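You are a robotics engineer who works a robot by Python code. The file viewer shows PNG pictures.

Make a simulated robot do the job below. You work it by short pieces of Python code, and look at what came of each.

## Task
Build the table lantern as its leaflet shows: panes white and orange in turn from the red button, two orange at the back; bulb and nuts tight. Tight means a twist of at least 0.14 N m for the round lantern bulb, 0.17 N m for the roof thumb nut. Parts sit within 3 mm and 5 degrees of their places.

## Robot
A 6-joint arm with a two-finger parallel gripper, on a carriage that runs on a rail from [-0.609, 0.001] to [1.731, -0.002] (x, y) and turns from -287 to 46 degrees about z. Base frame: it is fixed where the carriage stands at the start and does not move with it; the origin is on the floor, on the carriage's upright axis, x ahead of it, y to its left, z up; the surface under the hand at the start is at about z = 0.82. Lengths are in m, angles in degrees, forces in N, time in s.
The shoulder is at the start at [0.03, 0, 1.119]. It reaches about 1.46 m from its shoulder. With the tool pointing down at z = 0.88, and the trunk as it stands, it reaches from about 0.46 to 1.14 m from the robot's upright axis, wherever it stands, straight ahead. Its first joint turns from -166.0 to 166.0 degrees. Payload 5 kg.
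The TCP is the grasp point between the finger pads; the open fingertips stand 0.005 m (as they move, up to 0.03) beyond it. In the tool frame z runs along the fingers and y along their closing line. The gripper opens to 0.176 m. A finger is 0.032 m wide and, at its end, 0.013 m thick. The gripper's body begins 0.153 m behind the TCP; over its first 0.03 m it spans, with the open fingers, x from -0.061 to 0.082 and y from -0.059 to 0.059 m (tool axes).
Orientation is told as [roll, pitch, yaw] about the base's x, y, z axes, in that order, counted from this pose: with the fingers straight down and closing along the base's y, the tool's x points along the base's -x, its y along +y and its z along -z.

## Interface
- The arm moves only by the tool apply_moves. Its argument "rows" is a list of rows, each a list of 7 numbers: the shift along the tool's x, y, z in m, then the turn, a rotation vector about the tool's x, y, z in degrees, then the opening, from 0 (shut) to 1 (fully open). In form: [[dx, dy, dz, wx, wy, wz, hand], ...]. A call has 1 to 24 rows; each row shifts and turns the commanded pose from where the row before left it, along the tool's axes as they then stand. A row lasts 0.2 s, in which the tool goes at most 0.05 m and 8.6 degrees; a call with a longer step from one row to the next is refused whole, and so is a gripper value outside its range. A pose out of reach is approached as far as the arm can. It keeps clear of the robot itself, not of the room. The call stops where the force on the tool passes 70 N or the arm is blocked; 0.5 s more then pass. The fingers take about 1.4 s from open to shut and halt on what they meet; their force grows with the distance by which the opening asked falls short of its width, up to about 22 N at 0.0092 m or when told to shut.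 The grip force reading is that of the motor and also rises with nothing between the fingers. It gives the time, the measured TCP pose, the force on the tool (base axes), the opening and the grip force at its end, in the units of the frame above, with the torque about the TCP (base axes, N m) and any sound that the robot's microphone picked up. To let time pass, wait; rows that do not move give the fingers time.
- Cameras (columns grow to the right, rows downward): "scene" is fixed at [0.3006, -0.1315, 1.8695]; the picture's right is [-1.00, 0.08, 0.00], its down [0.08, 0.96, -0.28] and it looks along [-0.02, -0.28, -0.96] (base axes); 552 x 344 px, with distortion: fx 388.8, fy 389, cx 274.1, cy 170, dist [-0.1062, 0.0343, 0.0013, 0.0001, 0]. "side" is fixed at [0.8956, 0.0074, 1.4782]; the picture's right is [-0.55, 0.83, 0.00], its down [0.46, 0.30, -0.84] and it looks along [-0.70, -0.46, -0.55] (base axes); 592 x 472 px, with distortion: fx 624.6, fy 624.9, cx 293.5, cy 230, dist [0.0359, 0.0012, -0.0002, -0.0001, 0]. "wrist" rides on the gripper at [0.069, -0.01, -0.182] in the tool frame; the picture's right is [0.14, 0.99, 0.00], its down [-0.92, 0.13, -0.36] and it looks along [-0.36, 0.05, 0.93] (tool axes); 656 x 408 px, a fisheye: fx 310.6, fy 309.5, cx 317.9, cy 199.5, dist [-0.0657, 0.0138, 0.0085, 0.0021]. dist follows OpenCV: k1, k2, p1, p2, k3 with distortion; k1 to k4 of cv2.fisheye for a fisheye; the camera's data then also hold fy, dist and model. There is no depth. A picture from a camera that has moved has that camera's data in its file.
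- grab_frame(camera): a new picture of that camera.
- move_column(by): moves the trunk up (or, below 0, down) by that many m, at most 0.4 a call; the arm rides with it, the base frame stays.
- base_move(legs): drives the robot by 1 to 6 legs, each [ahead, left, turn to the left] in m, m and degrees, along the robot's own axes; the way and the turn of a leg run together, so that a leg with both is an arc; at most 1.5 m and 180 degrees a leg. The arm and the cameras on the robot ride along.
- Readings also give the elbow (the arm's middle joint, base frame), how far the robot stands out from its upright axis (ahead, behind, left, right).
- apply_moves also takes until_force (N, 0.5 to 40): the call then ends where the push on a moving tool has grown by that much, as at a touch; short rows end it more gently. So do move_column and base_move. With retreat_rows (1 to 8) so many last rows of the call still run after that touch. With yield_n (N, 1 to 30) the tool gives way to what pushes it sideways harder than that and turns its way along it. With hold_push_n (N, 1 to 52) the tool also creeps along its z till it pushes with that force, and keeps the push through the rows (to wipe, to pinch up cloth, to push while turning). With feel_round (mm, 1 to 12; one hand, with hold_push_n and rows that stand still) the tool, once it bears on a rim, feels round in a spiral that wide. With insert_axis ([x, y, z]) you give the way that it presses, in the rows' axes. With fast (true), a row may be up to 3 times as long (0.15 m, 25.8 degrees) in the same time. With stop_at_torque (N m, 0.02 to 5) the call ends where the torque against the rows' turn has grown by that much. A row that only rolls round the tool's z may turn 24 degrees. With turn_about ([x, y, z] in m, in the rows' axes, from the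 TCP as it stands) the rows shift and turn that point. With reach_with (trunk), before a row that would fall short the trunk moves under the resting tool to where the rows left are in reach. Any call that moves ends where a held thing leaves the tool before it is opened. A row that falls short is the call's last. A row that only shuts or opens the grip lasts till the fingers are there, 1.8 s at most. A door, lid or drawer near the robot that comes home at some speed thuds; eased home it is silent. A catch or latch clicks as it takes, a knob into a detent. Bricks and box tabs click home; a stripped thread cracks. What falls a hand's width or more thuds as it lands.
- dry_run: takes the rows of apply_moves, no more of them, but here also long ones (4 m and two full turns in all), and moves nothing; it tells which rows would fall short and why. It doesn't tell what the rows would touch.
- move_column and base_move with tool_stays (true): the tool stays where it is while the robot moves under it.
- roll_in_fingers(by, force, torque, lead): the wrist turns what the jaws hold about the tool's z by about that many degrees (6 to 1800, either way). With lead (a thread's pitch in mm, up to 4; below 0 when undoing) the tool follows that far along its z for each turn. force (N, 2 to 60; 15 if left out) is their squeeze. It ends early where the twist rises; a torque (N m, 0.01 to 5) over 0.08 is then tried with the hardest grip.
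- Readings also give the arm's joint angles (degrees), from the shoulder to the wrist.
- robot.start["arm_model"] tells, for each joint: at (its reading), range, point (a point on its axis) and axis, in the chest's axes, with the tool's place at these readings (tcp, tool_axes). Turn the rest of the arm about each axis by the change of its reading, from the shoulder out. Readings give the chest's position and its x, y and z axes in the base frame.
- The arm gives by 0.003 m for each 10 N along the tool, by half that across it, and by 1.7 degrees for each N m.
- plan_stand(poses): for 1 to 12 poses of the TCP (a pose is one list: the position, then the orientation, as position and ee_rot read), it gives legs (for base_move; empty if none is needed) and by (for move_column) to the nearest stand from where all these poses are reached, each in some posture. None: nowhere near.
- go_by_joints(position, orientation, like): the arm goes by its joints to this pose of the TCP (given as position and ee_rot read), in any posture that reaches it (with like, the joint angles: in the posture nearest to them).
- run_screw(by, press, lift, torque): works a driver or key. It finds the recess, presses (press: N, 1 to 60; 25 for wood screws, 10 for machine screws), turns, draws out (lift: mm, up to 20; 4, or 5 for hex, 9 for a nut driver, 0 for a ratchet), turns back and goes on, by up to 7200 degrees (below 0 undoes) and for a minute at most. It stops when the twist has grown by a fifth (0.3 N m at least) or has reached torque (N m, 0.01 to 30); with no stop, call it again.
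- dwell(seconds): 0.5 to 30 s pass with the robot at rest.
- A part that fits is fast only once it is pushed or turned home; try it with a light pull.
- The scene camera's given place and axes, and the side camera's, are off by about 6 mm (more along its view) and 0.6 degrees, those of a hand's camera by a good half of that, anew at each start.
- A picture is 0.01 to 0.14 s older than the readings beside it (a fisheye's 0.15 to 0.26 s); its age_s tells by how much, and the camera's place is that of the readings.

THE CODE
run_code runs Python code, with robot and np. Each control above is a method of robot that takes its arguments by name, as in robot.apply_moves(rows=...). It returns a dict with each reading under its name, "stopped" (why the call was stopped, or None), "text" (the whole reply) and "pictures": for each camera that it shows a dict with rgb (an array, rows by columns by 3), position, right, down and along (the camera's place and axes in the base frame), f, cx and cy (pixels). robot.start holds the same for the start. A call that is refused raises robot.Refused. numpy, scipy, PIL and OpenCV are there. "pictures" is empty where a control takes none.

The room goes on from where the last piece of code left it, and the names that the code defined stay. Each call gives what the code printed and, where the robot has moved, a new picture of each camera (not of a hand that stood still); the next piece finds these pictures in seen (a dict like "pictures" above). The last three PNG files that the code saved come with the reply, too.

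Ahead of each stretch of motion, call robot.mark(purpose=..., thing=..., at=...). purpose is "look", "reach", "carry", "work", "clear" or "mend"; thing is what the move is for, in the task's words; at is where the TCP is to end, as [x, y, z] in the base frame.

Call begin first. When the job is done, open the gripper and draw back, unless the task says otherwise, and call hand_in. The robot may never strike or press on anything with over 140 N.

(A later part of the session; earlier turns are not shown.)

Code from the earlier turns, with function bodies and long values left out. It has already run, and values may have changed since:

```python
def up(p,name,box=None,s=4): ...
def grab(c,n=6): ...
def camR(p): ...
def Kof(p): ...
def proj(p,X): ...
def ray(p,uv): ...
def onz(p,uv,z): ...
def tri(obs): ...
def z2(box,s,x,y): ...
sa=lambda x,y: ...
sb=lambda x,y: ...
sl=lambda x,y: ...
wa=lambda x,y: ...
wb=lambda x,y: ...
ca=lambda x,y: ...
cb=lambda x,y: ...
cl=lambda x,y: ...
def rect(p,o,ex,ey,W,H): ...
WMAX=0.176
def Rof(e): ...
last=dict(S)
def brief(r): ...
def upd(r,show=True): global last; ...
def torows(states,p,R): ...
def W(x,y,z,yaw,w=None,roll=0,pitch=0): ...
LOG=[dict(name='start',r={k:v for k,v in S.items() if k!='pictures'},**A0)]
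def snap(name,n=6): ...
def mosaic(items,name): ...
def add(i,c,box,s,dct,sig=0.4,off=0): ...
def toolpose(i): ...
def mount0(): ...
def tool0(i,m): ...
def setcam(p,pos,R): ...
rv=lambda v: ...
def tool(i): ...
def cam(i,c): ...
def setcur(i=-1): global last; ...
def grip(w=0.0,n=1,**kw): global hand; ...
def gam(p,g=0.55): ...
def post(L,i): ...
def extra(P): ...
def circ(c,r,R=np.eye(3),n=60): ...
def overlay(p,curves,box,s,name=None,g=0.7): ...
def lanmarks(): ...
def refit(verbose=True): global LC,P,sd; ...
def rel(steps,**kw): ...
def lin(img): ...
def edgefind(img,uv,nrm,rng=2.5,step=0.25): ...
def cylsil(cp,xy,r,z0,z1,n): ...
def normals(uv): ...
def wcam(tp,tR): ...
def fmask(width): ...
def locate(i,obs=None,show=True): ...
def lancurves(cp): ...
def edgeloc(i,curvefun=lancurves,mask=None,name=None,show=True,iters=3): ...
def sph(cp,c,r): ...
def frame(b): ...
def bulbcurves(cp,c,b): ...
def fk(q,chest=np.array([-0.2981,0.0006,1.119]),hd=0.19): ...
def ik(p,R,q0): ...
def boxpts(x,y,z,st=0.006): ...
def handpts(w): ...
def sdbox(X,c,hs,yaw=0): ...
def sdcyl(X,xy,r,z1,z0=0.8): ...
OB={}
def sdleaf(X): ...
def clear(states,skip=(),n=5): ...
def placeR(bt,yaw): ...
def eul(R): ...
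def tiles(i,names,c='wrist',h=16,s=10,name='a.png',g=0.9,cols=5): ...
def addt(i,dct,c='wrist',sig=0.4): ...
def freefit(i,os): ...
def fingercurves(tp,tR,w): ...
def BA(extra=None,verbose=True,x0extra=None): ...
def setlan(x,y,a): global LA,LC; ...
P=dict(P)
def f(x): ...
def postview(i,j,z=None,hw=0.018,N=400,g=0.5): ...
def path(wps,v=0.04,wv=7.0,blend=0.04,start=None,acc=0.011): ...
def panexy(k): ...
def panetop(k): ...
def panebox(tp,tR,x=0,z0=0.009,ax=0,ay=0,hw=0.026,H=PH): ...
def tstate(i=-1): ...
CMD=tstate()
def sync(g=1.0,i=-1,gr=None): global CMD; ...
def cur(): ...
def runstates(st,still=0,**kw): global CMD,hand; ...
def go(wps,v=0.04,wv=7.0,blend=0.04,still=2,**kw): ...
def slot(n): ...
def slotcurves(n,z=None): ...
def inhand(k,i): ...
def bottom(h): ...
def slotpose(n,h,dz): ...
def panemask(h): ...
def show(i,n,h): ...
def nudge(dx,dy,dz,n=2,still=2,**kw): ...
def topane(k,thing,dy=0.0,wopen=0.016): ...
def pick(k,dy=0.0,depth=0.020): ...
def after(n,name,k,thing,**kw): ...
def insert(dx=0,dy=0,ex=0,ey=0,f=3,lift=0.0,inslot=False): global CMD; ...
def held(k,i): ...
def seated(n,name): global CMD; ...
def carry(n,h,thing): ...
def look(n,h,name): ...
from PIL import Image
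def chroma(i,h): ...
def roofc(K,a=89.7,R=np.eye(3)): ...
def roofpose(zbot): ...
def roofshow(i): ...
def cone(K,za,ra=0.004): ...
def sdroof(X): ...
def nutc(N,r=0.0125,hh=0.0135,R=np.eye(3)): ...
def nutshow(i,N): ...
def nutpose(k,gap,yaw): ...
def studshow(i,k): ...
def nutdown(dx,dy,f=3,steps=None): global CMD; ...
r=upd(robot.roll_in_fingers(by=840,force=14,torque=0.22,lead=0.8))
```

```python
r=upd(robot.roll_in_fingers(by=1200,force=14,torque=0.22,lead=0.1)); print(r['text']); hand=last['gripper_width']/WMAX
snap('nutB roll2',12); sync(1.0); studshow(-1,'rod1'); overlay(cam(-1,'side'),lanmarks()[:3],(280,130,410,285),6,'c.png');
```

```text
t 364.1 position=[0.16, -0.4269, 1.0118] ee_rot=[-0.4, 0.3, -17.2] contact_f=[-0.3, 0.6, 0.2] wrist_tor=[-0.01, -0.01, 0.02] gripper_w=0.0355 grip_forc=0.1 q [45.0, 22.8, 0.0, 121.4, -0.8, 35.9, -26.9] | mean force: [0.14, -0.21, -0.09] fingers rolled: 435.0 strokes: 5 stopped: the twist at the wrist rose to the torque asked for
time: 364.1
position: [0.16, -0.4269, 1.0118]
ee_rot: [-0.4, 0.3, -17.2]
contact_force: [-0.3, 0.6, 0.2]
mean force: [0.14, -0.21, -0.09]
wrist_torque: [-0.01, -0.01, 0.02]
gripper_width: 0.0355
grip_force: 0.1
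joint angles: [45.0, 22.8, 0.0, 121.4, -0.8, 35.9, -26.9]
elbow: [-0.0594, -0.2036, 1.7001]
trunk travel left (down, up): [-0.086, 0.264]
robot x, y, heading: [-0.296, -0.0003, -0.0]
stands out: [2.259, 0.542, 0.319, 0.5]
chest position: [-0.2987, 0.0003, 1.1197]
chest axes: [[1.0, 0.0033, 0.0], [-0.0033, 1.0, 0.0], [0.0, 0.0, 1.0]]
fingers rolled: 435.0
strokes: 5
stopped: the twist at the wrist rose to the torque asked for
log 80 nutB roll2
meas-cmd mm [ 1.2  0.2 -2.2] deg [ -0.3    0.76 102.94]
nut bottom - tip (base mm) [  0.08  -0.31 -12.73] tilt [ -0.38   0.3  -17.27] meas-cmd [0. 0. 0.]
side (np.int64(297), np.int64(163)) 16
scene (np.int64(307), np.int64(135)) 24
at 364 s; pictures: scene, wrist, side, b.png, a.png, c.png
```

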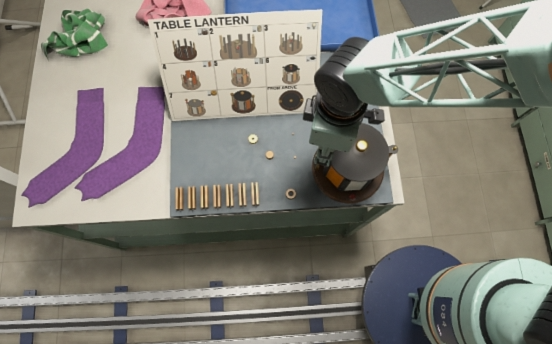

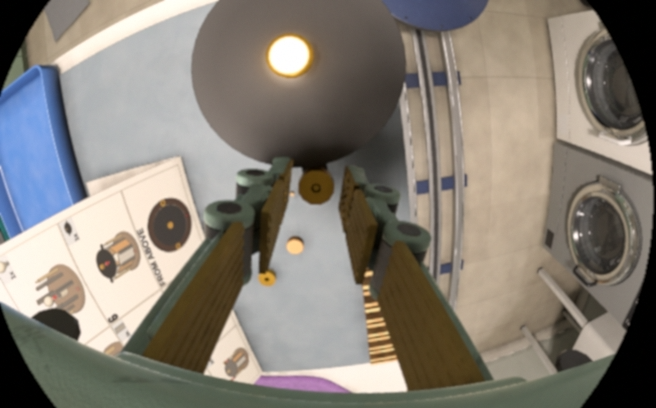

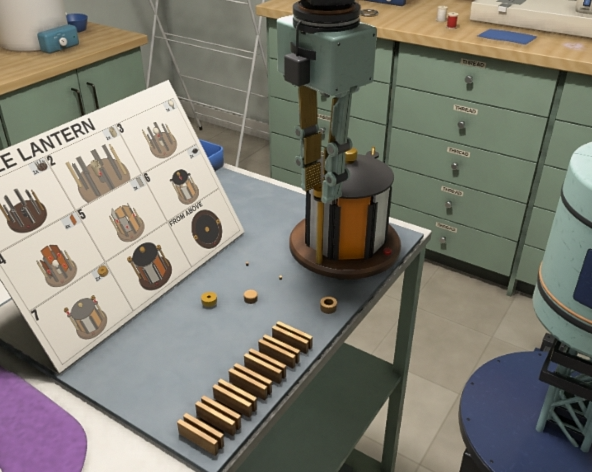

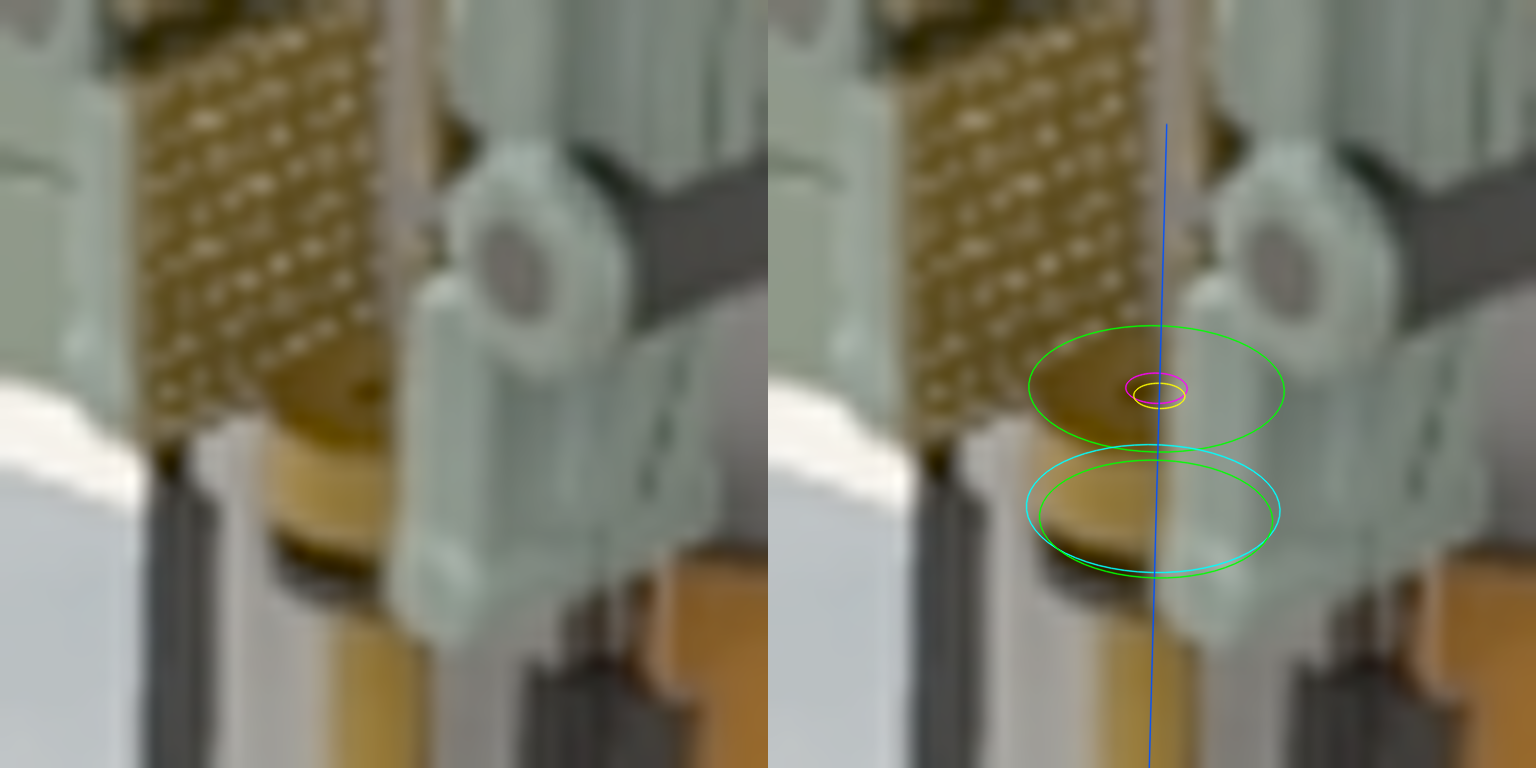

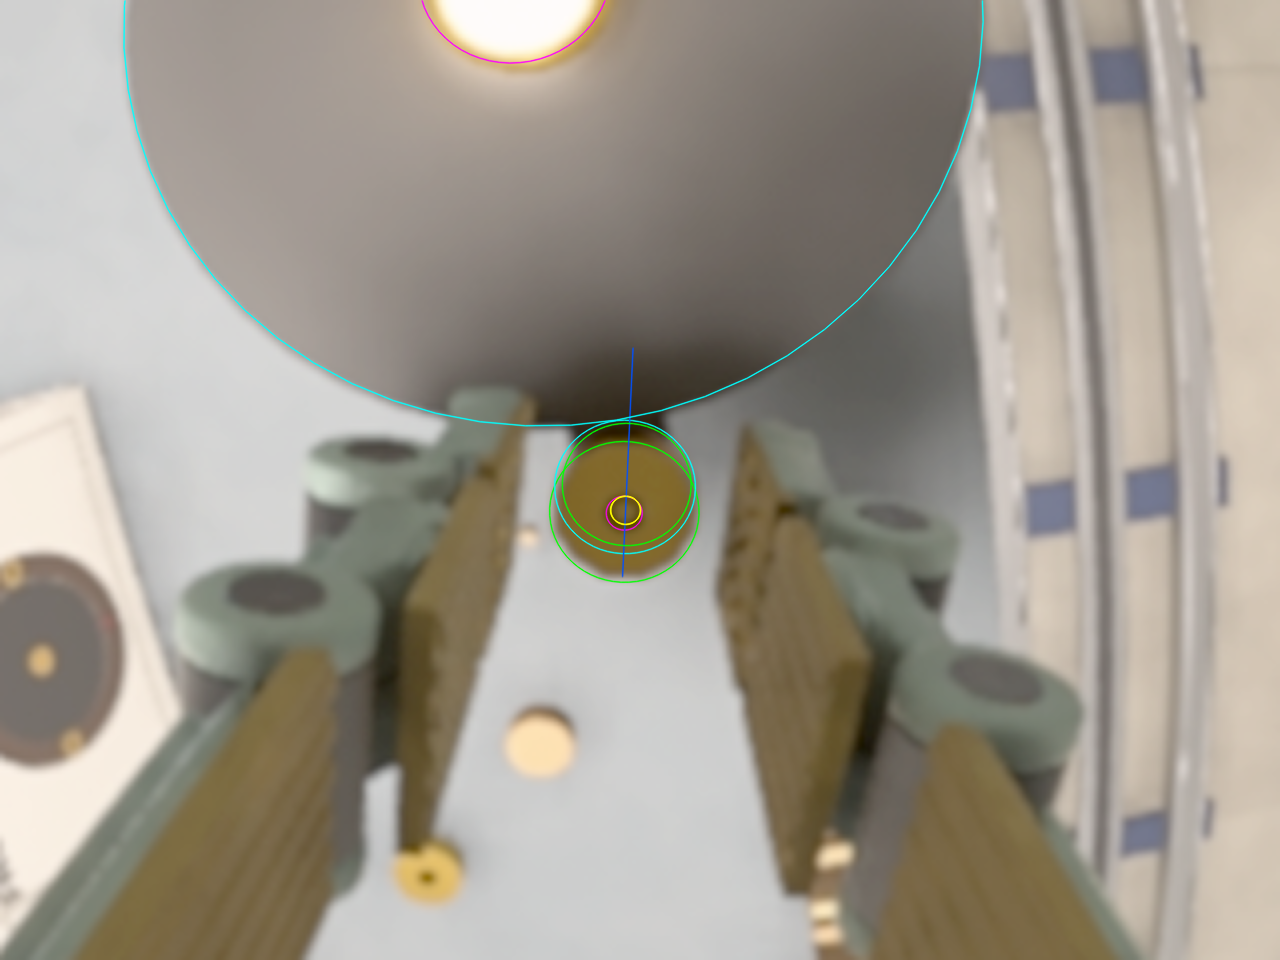

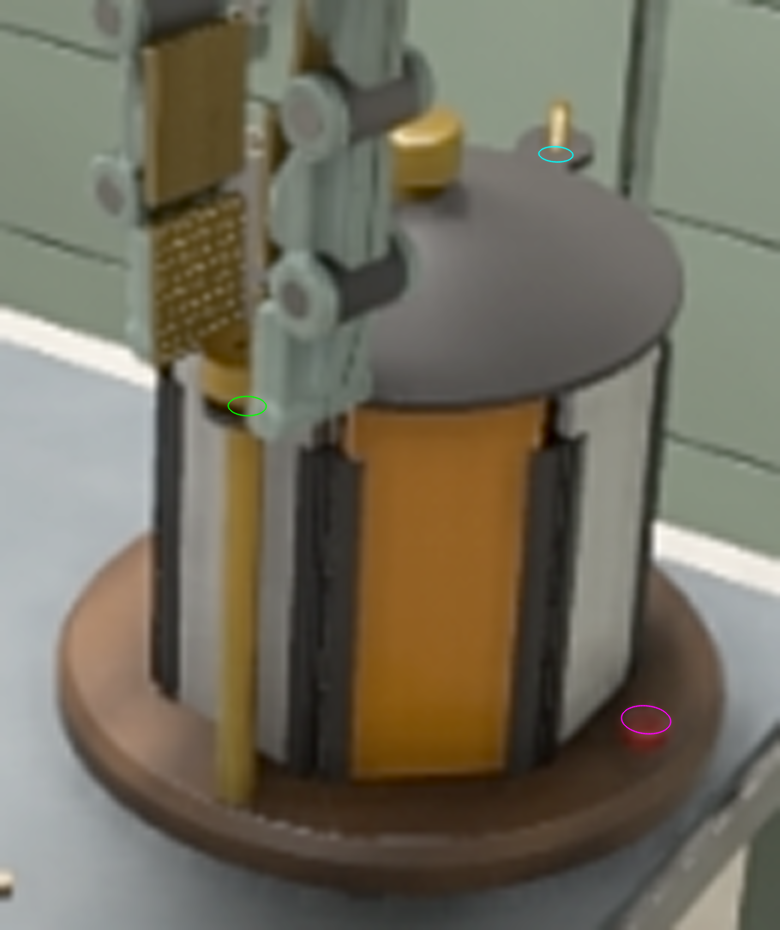

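```python
OB['nut1']=lambda X:sdbox(X,[0.1588,-0.4272,0.985],[.0088,.0088,.007],0)-0.0035
c=cur(); N=P['nutA'].copy()
robot.mark(purpose='clear',thing='roof thumb nut',at=[float(c[0]),float(c[1]),1.06])
r=go([W(c[0],c[1],1.04,c[5])],v=0.018,still=0) if False else None
robot.mark(purpose='reach',thing='second roof thumb nut',at=[float(N[0]),float(N[1]),0.865])
wp=[W(c[0],c[1],1.035,c[5]),W(c[0],c[1],1.075,c[5]),W(N[0],N[1],1.04,10,0.042),W(N[0],N[1],N[2]+0.029+0.018,15,0.042)]
kw=dict(v=[0.015,0.03,0.04,0.025],blend=[0.005,0.03,0.06]); clear(path(wp,**kw),n=8)
r=go(wp,still=3,**kw); snap('over nutA',8); sync(0.5,-1,0.3); i=len(LOG)-1
nutshow(i,N); overlay(cam(i,'side'),lanmarks()[:3],(280,130,410,285),6,'c.png');
```

```text
clear(mm): [('nut1', 4, 0), ('roof', 15, 0), ('rods', 16, 0), ('nutA', 19, 13), ('pane5', 23, 0), ('pane6', 25, 0), ('peg', 26, 13), ('mat', 32, 13)] of 14
t 367.6 position=[0.3284, -0.5275, 0.8923] ee_rot=[0.0, 0.1, 14.9] contact_f=[0.7, -0.5, -0.3] wrist_tor=[0.0, -0.02, 0.0] gripper_w=0.0424 grip_forc=0.0 q [41.7, 42.5, 0.0, 99.4, -0.2, 38.2, -56.2] | mean force: [0.26, -0.04, -0.11] joints allow a turn about the tool's z of: [230.0, -110.0]
log 81 over nutA
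meas-cmd mm [ 0.2 -0.8  0.8] deg [ 0.06  0.1  -0.11]
wrist (np.int64(272), np.int64(131), np.int64(362), np.int64(221))
side (np.int64(164), np.int64(251), np.int64(254), np.int64(341))
at 368 s; pictures: scene, wrist, side, a.png, c.png
```

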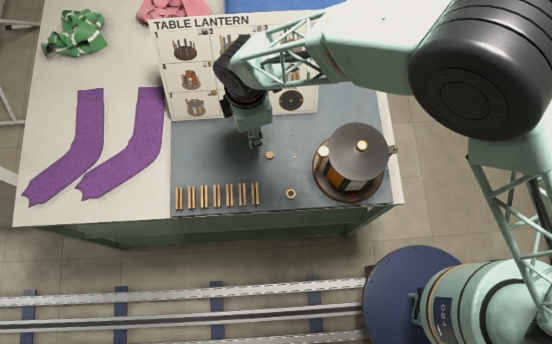

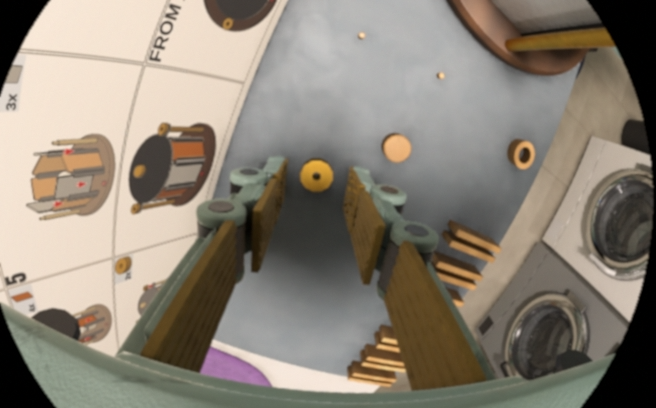

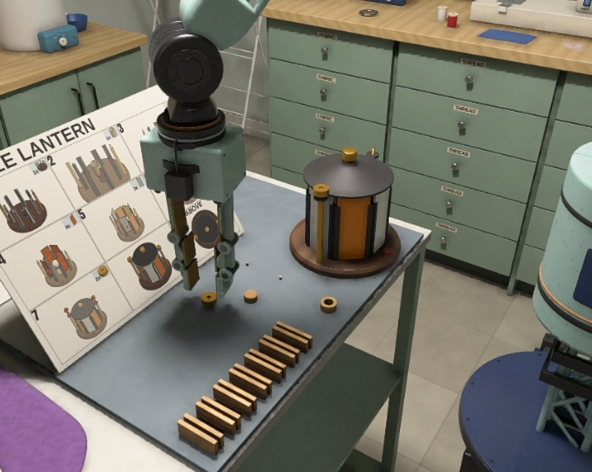

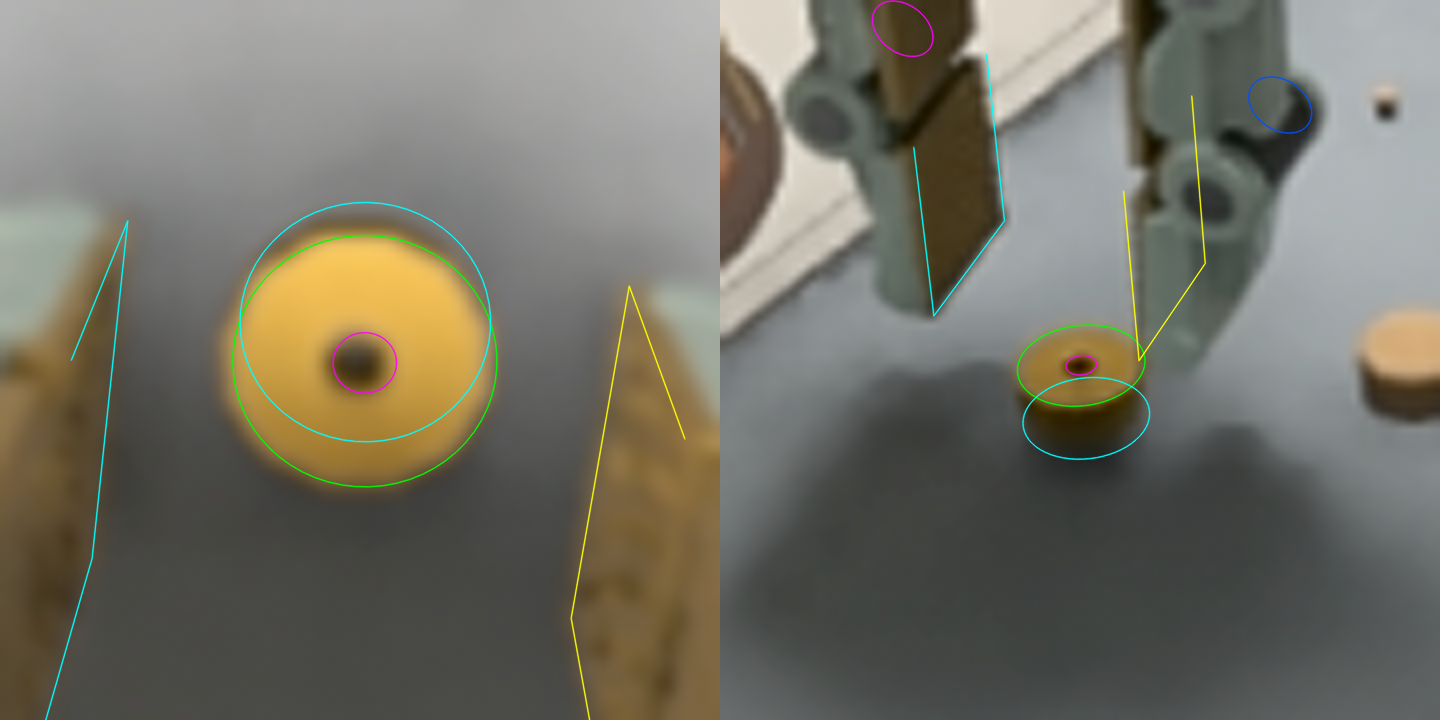

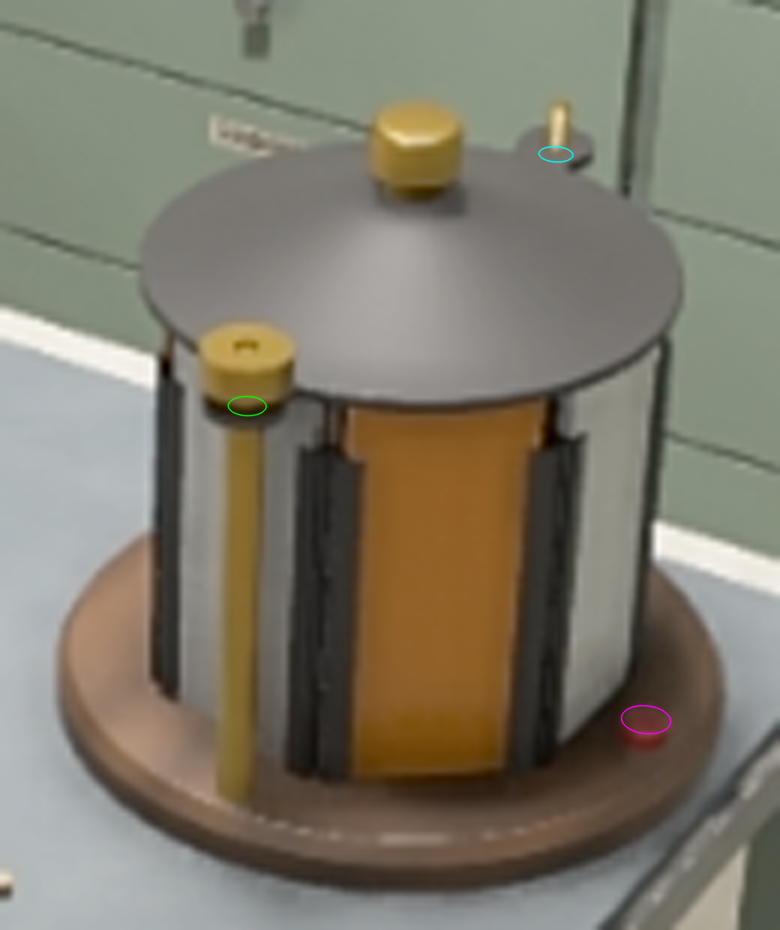

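```python
N=onz(cam(81,'wrist'),z2((272,131),8,357,364),0.8440); print(N, tool(81)[0], CMD)
r=go([W(N[0],N[1],0.8440+0.029-0.0072,15)],v=0.009,still=1)
if r['stopped'] or abs(r['contact_force'][2])>2.5: raise Exception('contact')
r=grip(0,3); snap('grip nutA',12); i=len(LOG)-1; sync(0.5,i,0.4); nutshow(i,N)
T=P['rod2tip']; cs=[circ(T,0.0025),np.array([T,T-[0,0,0.14]]),circ([T[0],T[1],0.9775],0.0115)]; rows=[]
for j in (66,i):
    ims=[]
    for cn,hw,s in(('side',12,20),('scene',12,20)):
        p=cam(j,cn); u,v=np.round(proj(p,T-[0,0,0.006])[0]).astype(int); ims.append(overlay(p,cs,(u-hw,v-hw,u+hw,v+hw),s,g=.8))
    rows.append(np.hstack(ims))
Image.fromarray(np.vstack(rows)).save('b.png')
```

```text
[ 0.3297 -0.5278  0.844 ] [ 0.3294 -0.528   0.8924] [ 0.3293 -0.5277  0.892   0.0178  0.0314 14.9662  0.2386]
t 368.8 position=[0.3285, -0.5269, 0.8671] ee_rot=[0.0, 0.2, 14.9] contact_f=[-0.2, -0.5, 0.5] wrist_tor=[-0.03, 0.04, -0.01] gripper_w=0.0424 grip_forc=0.1 q [41.6, 44.1, 0.0, 99.9, -0.2, 36.1, -56.1] | joints allow a turn about the tool's z of: [230.0, -110.0]
t 369.9 position=[0.3284, -0.5274, 0.8673] ee_rot=[0.0, 0.2, 14.9] contact_f=[0.1, -0.1, 0.9] wrist_tor=[-0.02, 0.0, -0.01] gripper_w=0.0231 grip_forc=22.0 q [41.6, 44.1, 0.0, 99.9, -0.2, 36.1, -56.2] | mean force: [0.22, 0.03, 0.3] joints allow a turn about the tool's z of: [230.0, -110.0]
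log 82 grip nutA
meas-cmd mm [-0.4 -0.   1.4] deg [ 0.01  0.14 -0.13]
wrist (np.int64(271), np.int64(142), np.int64(361), np.int64(232))
side (np.int64(163), np.int64(251), np.int64(253), np.int64(341))
at 370 s; pictures: scene, wrist, side, a.png, b.png
```

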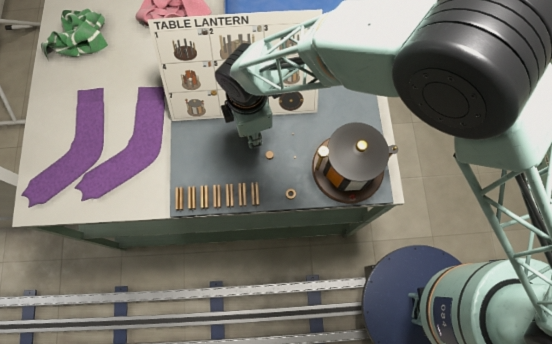

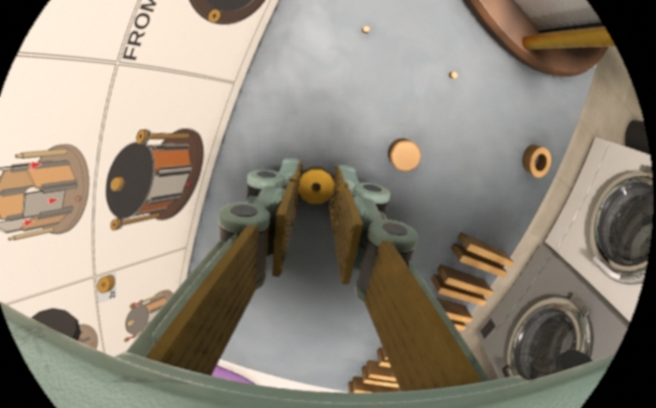

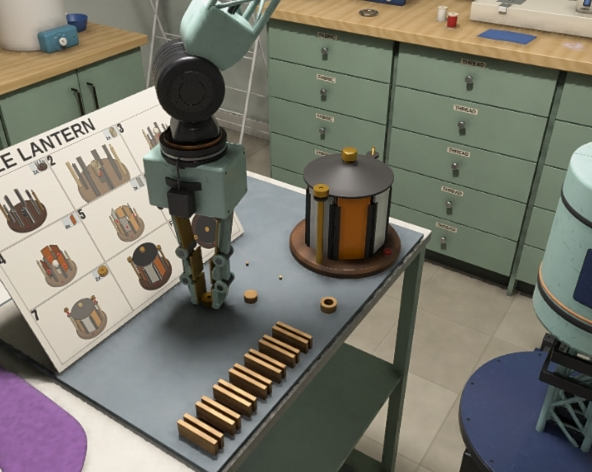

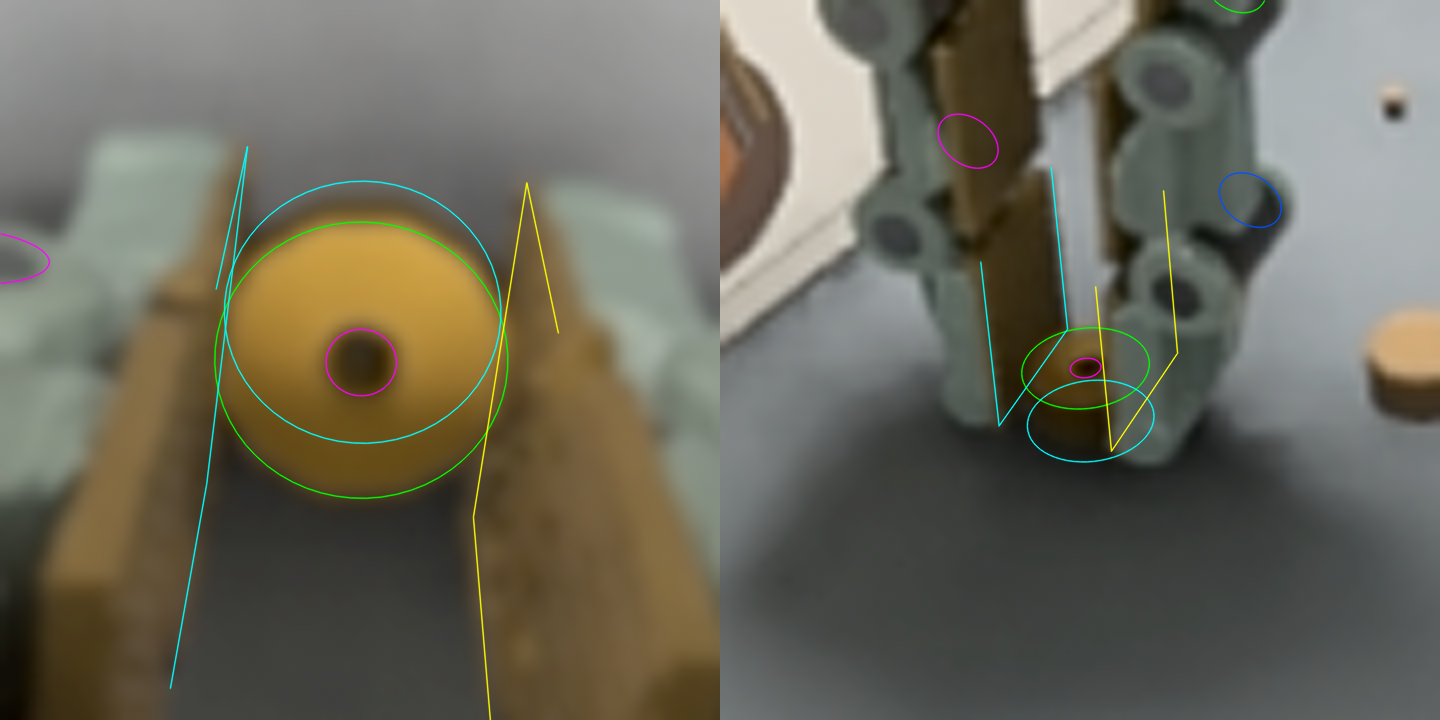

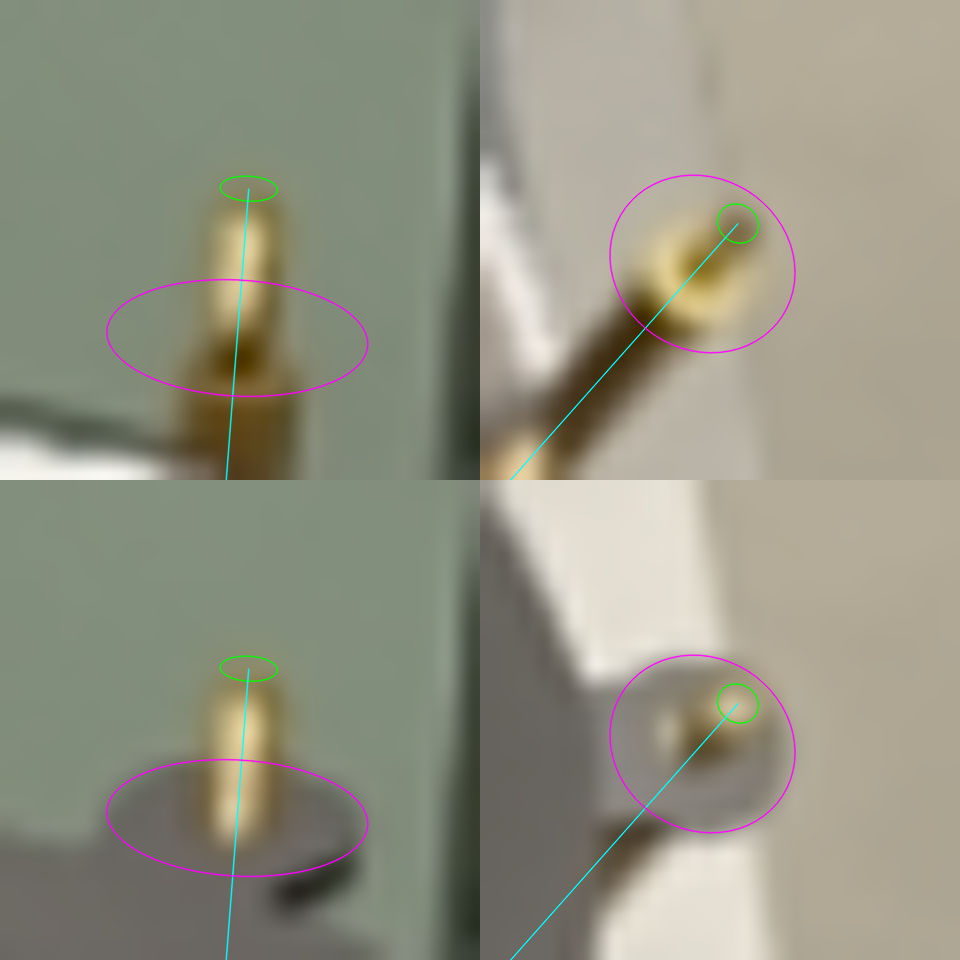

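```python
tp,tR=tool(82); nT=tR.T@(onz(cam(82,'wrist'),z2((271,142),8,363,360),0.8440)-tp); NH=0.014; print(nT)
OB.pop('nutA',None)
hv=nutpose('rod2',0.004,45); c=cur(); a=c.copy(); a[2]+=0.025; b=W(c[0]-0.02,c[1]+0.01,1.11,22); hi=hv.copy(); hi[2]=1.11; mid=hv.copy(); mid[2]+=0.022
wp=[a,b,hi,mid]; kw=dict(v=[0.018,0.04,0.04,0.014],blend=[0.005,0.07,0.03]); st=path(wp,**kw); clear(st,n=8)
robot.mark(purpose='carry',thing='second roof thumb nut',at=[float(x) for x in nutpose('rod2',-0.011,45)[:3]])
r=go(wp,still=0,**kw)
assert not r['stopped']
snap('nut mid',1); sync(0.4,-1,0.5)
r=go([hv],v=0.008,still=3); snap('nutA hover',12); ZE=0.9775; studshow(-1,'rod2')
```

```text
[-0.0002  0.0001  0.0232]
clear(mm): [('mat', 22, 0), ('rods', 35, 18), ('peg', 37, 0), ('roof', 44, 18), ('pane2', 53, 18), ('pane1', 54, 18), ('leaf', 56, 0), ('pane3', 69, 18)] of 19
t 374.2 position=[-0.0171, -0.4261, 1.0534] ee_rot=[-0.2, 0.0, 44.7] contact_f=[-1.0, 0.1, 0.5] wrist_tor=[-0.01, 0.01, 0.01] gripper_w=0.0231 grip_forc=21.4 q [59.9, 12.4, 0.0, 132.1, 0.1, 35.3, -104.6] | joints allow a turn about the tool's z of: [270.0, -60.0]
log 83 nut mid
meas-cmd mm [-0.1  0.6 -2.1] deg [-0.14 -0.03 -0.25]
t 375.4 position=[-0.0168, -0.4265, 1.0328] ee_rot=[-0.2, -0.1, 45.3] contact_f=[0.5, 0.0, -0.1] wrist_tor=[0.01, -0.01, 0.03] gripper_w=0.0231 grip_forc=21.5 q [59.9, 14.3, 0.0, 133.1, 0.2, 32.5, -105.2] | mean force: [0.05, -0.3, -0.54] joints allow a turn about the tool's z of: [270.0, -60.0]
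log 84 nutA hover
nut bottom - tip (base mm) [ 0.18 -0.67  3.21] tilt [-0.13 -0.08 45.32] meas-cmd [ 0.09 -0.65 -0.79]
side (np.int64(349), np.int64(122)) 16
scene (np.int64(379), np.int64(131)) 24
at 375 s; pictures: scene, wrist, side, b.png, c.png, a.png
```

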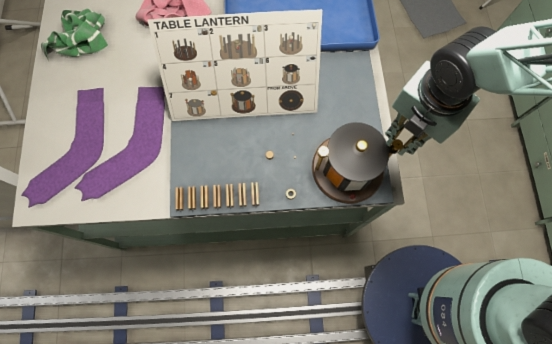

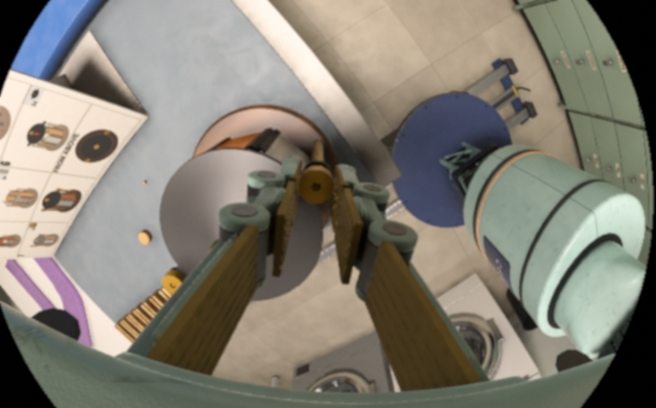

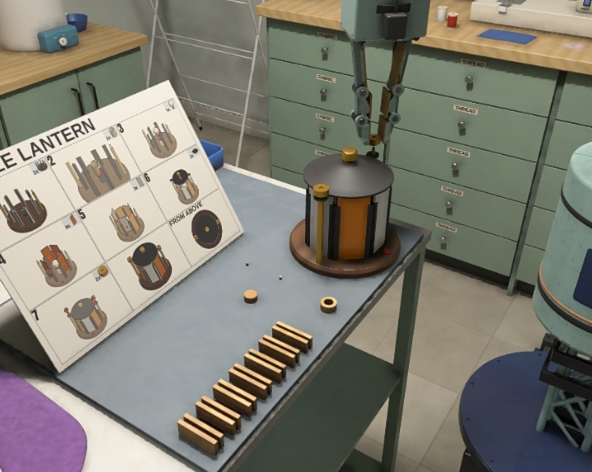

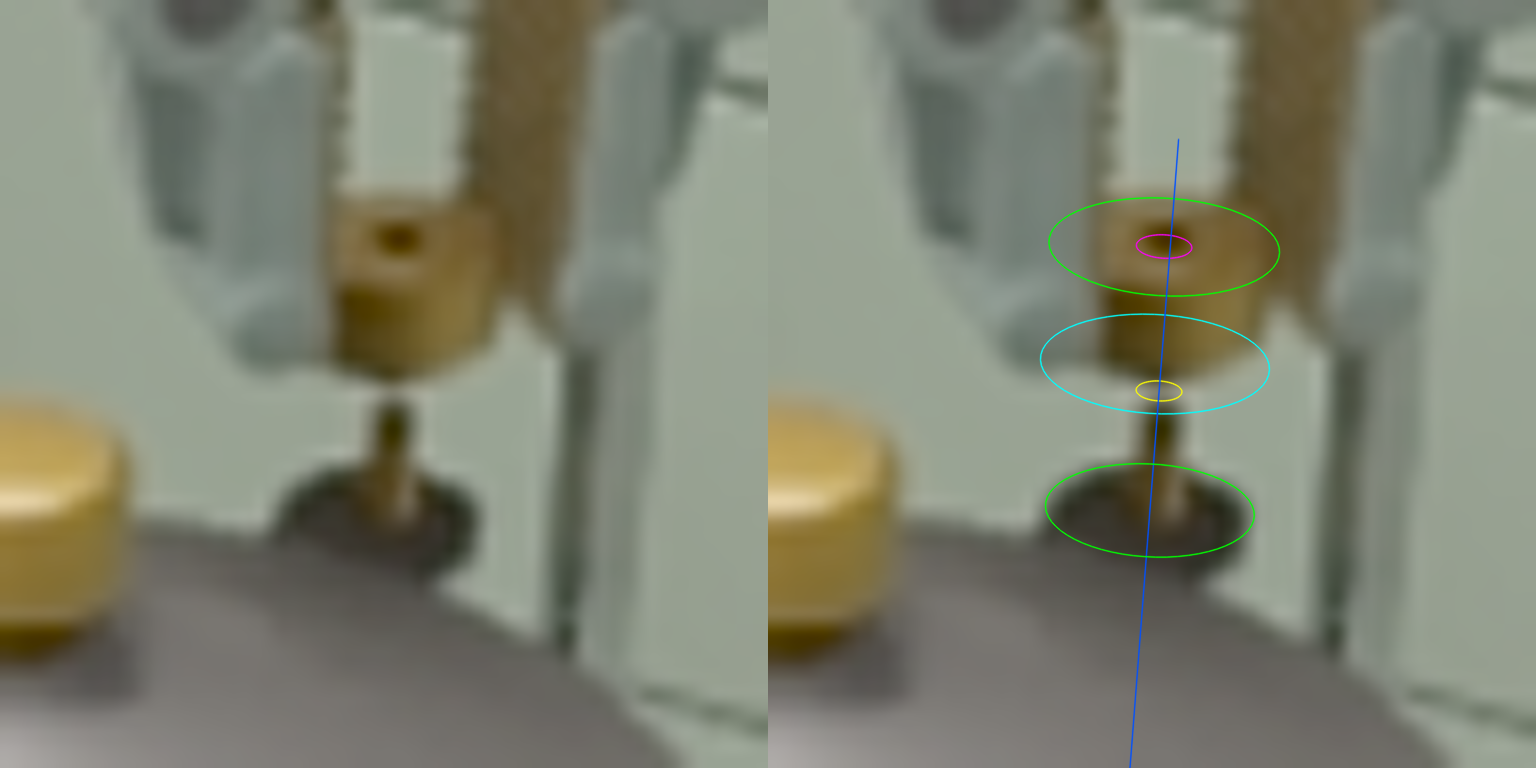

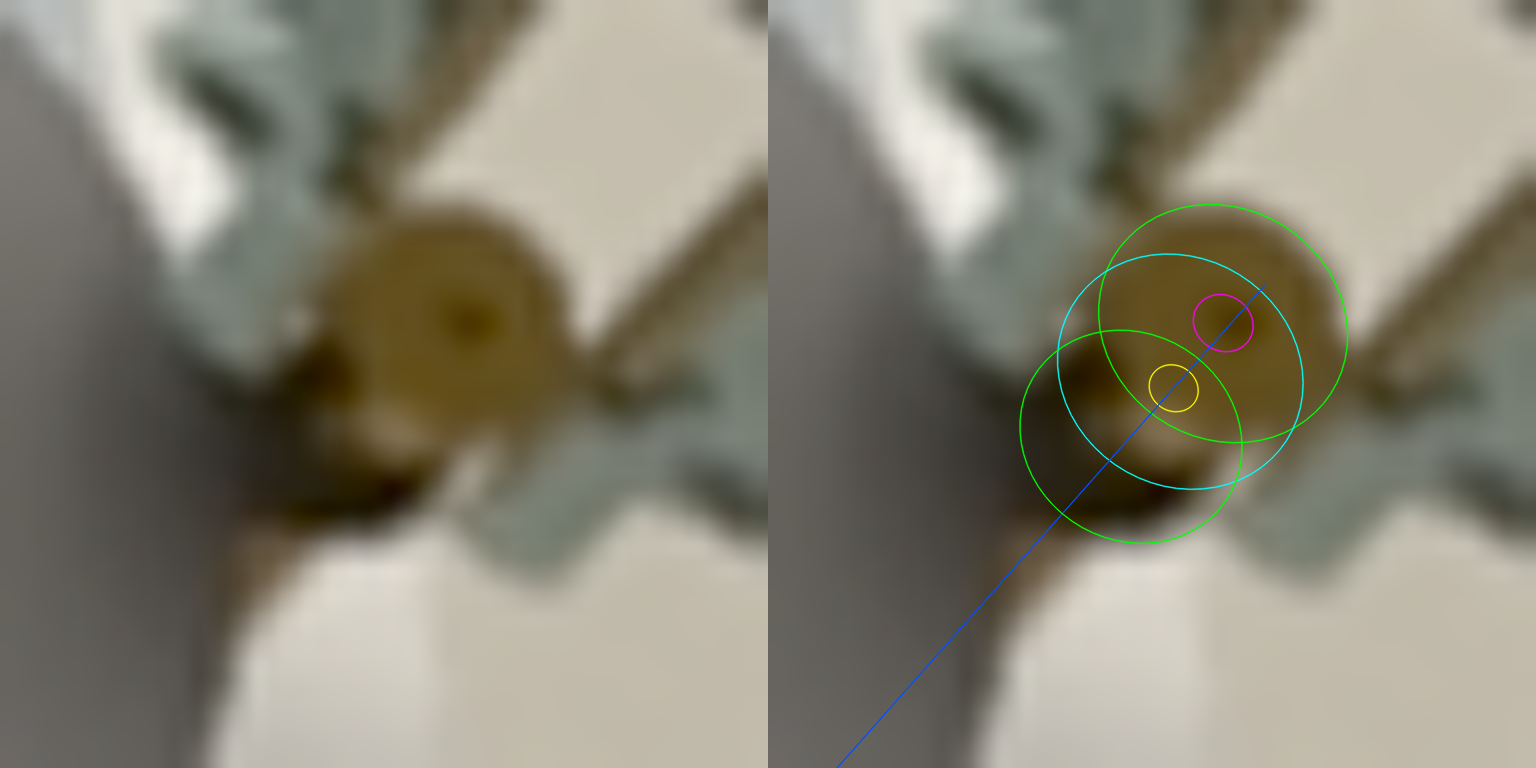

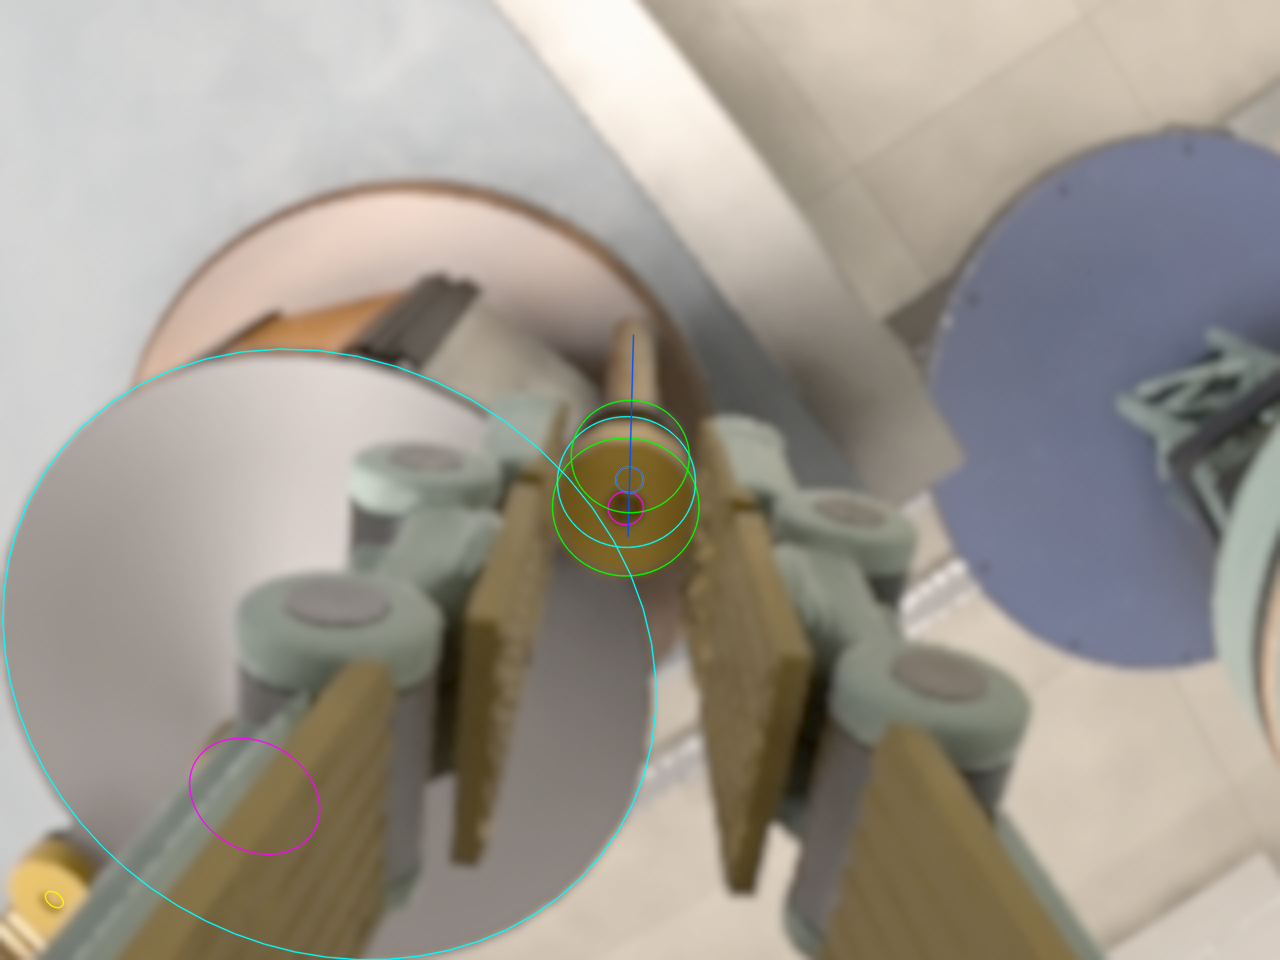

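```python
r=nutdown(-0.0002,0.0005,f=4); snap('nutA down',12); studshow(-1,'rod2')
```

```text
t 377.4 position=[-0.0174, -0.4275, 1.0269] ee_rot=[-0.1, -0.2, 45.3] contact_f=[1.4, -0.2, 0.2] wrist_tor=[-0.02, 0.0, -0.01] gripper_w=0.0231 grip_forc=21.4 q [59.9, 14.7, 0.0, 133.5, 0.2, 31.7, -105.2] | joints allow a turn about the tool's z of: [270.0, -60.0] stopped in row 7: the force on the tool changed by as much as was asked; the commanded pose now lies on the row's line, as far along as the tool got
log 85 nutA down
nut bottom - tip (base mm) [ 0.28 -0.67 -2.07] tilt [-0.11 -0.13 45.3 ] meas-cmd [ 0.38 -1.18 -0.17]
side (np.int64(349), np.int64(122)) 16
scene (np.int64(379), np.int64(131)) 24
at 377 s; pictures: scene, wrist, side, b.png, c.png, a.png
```

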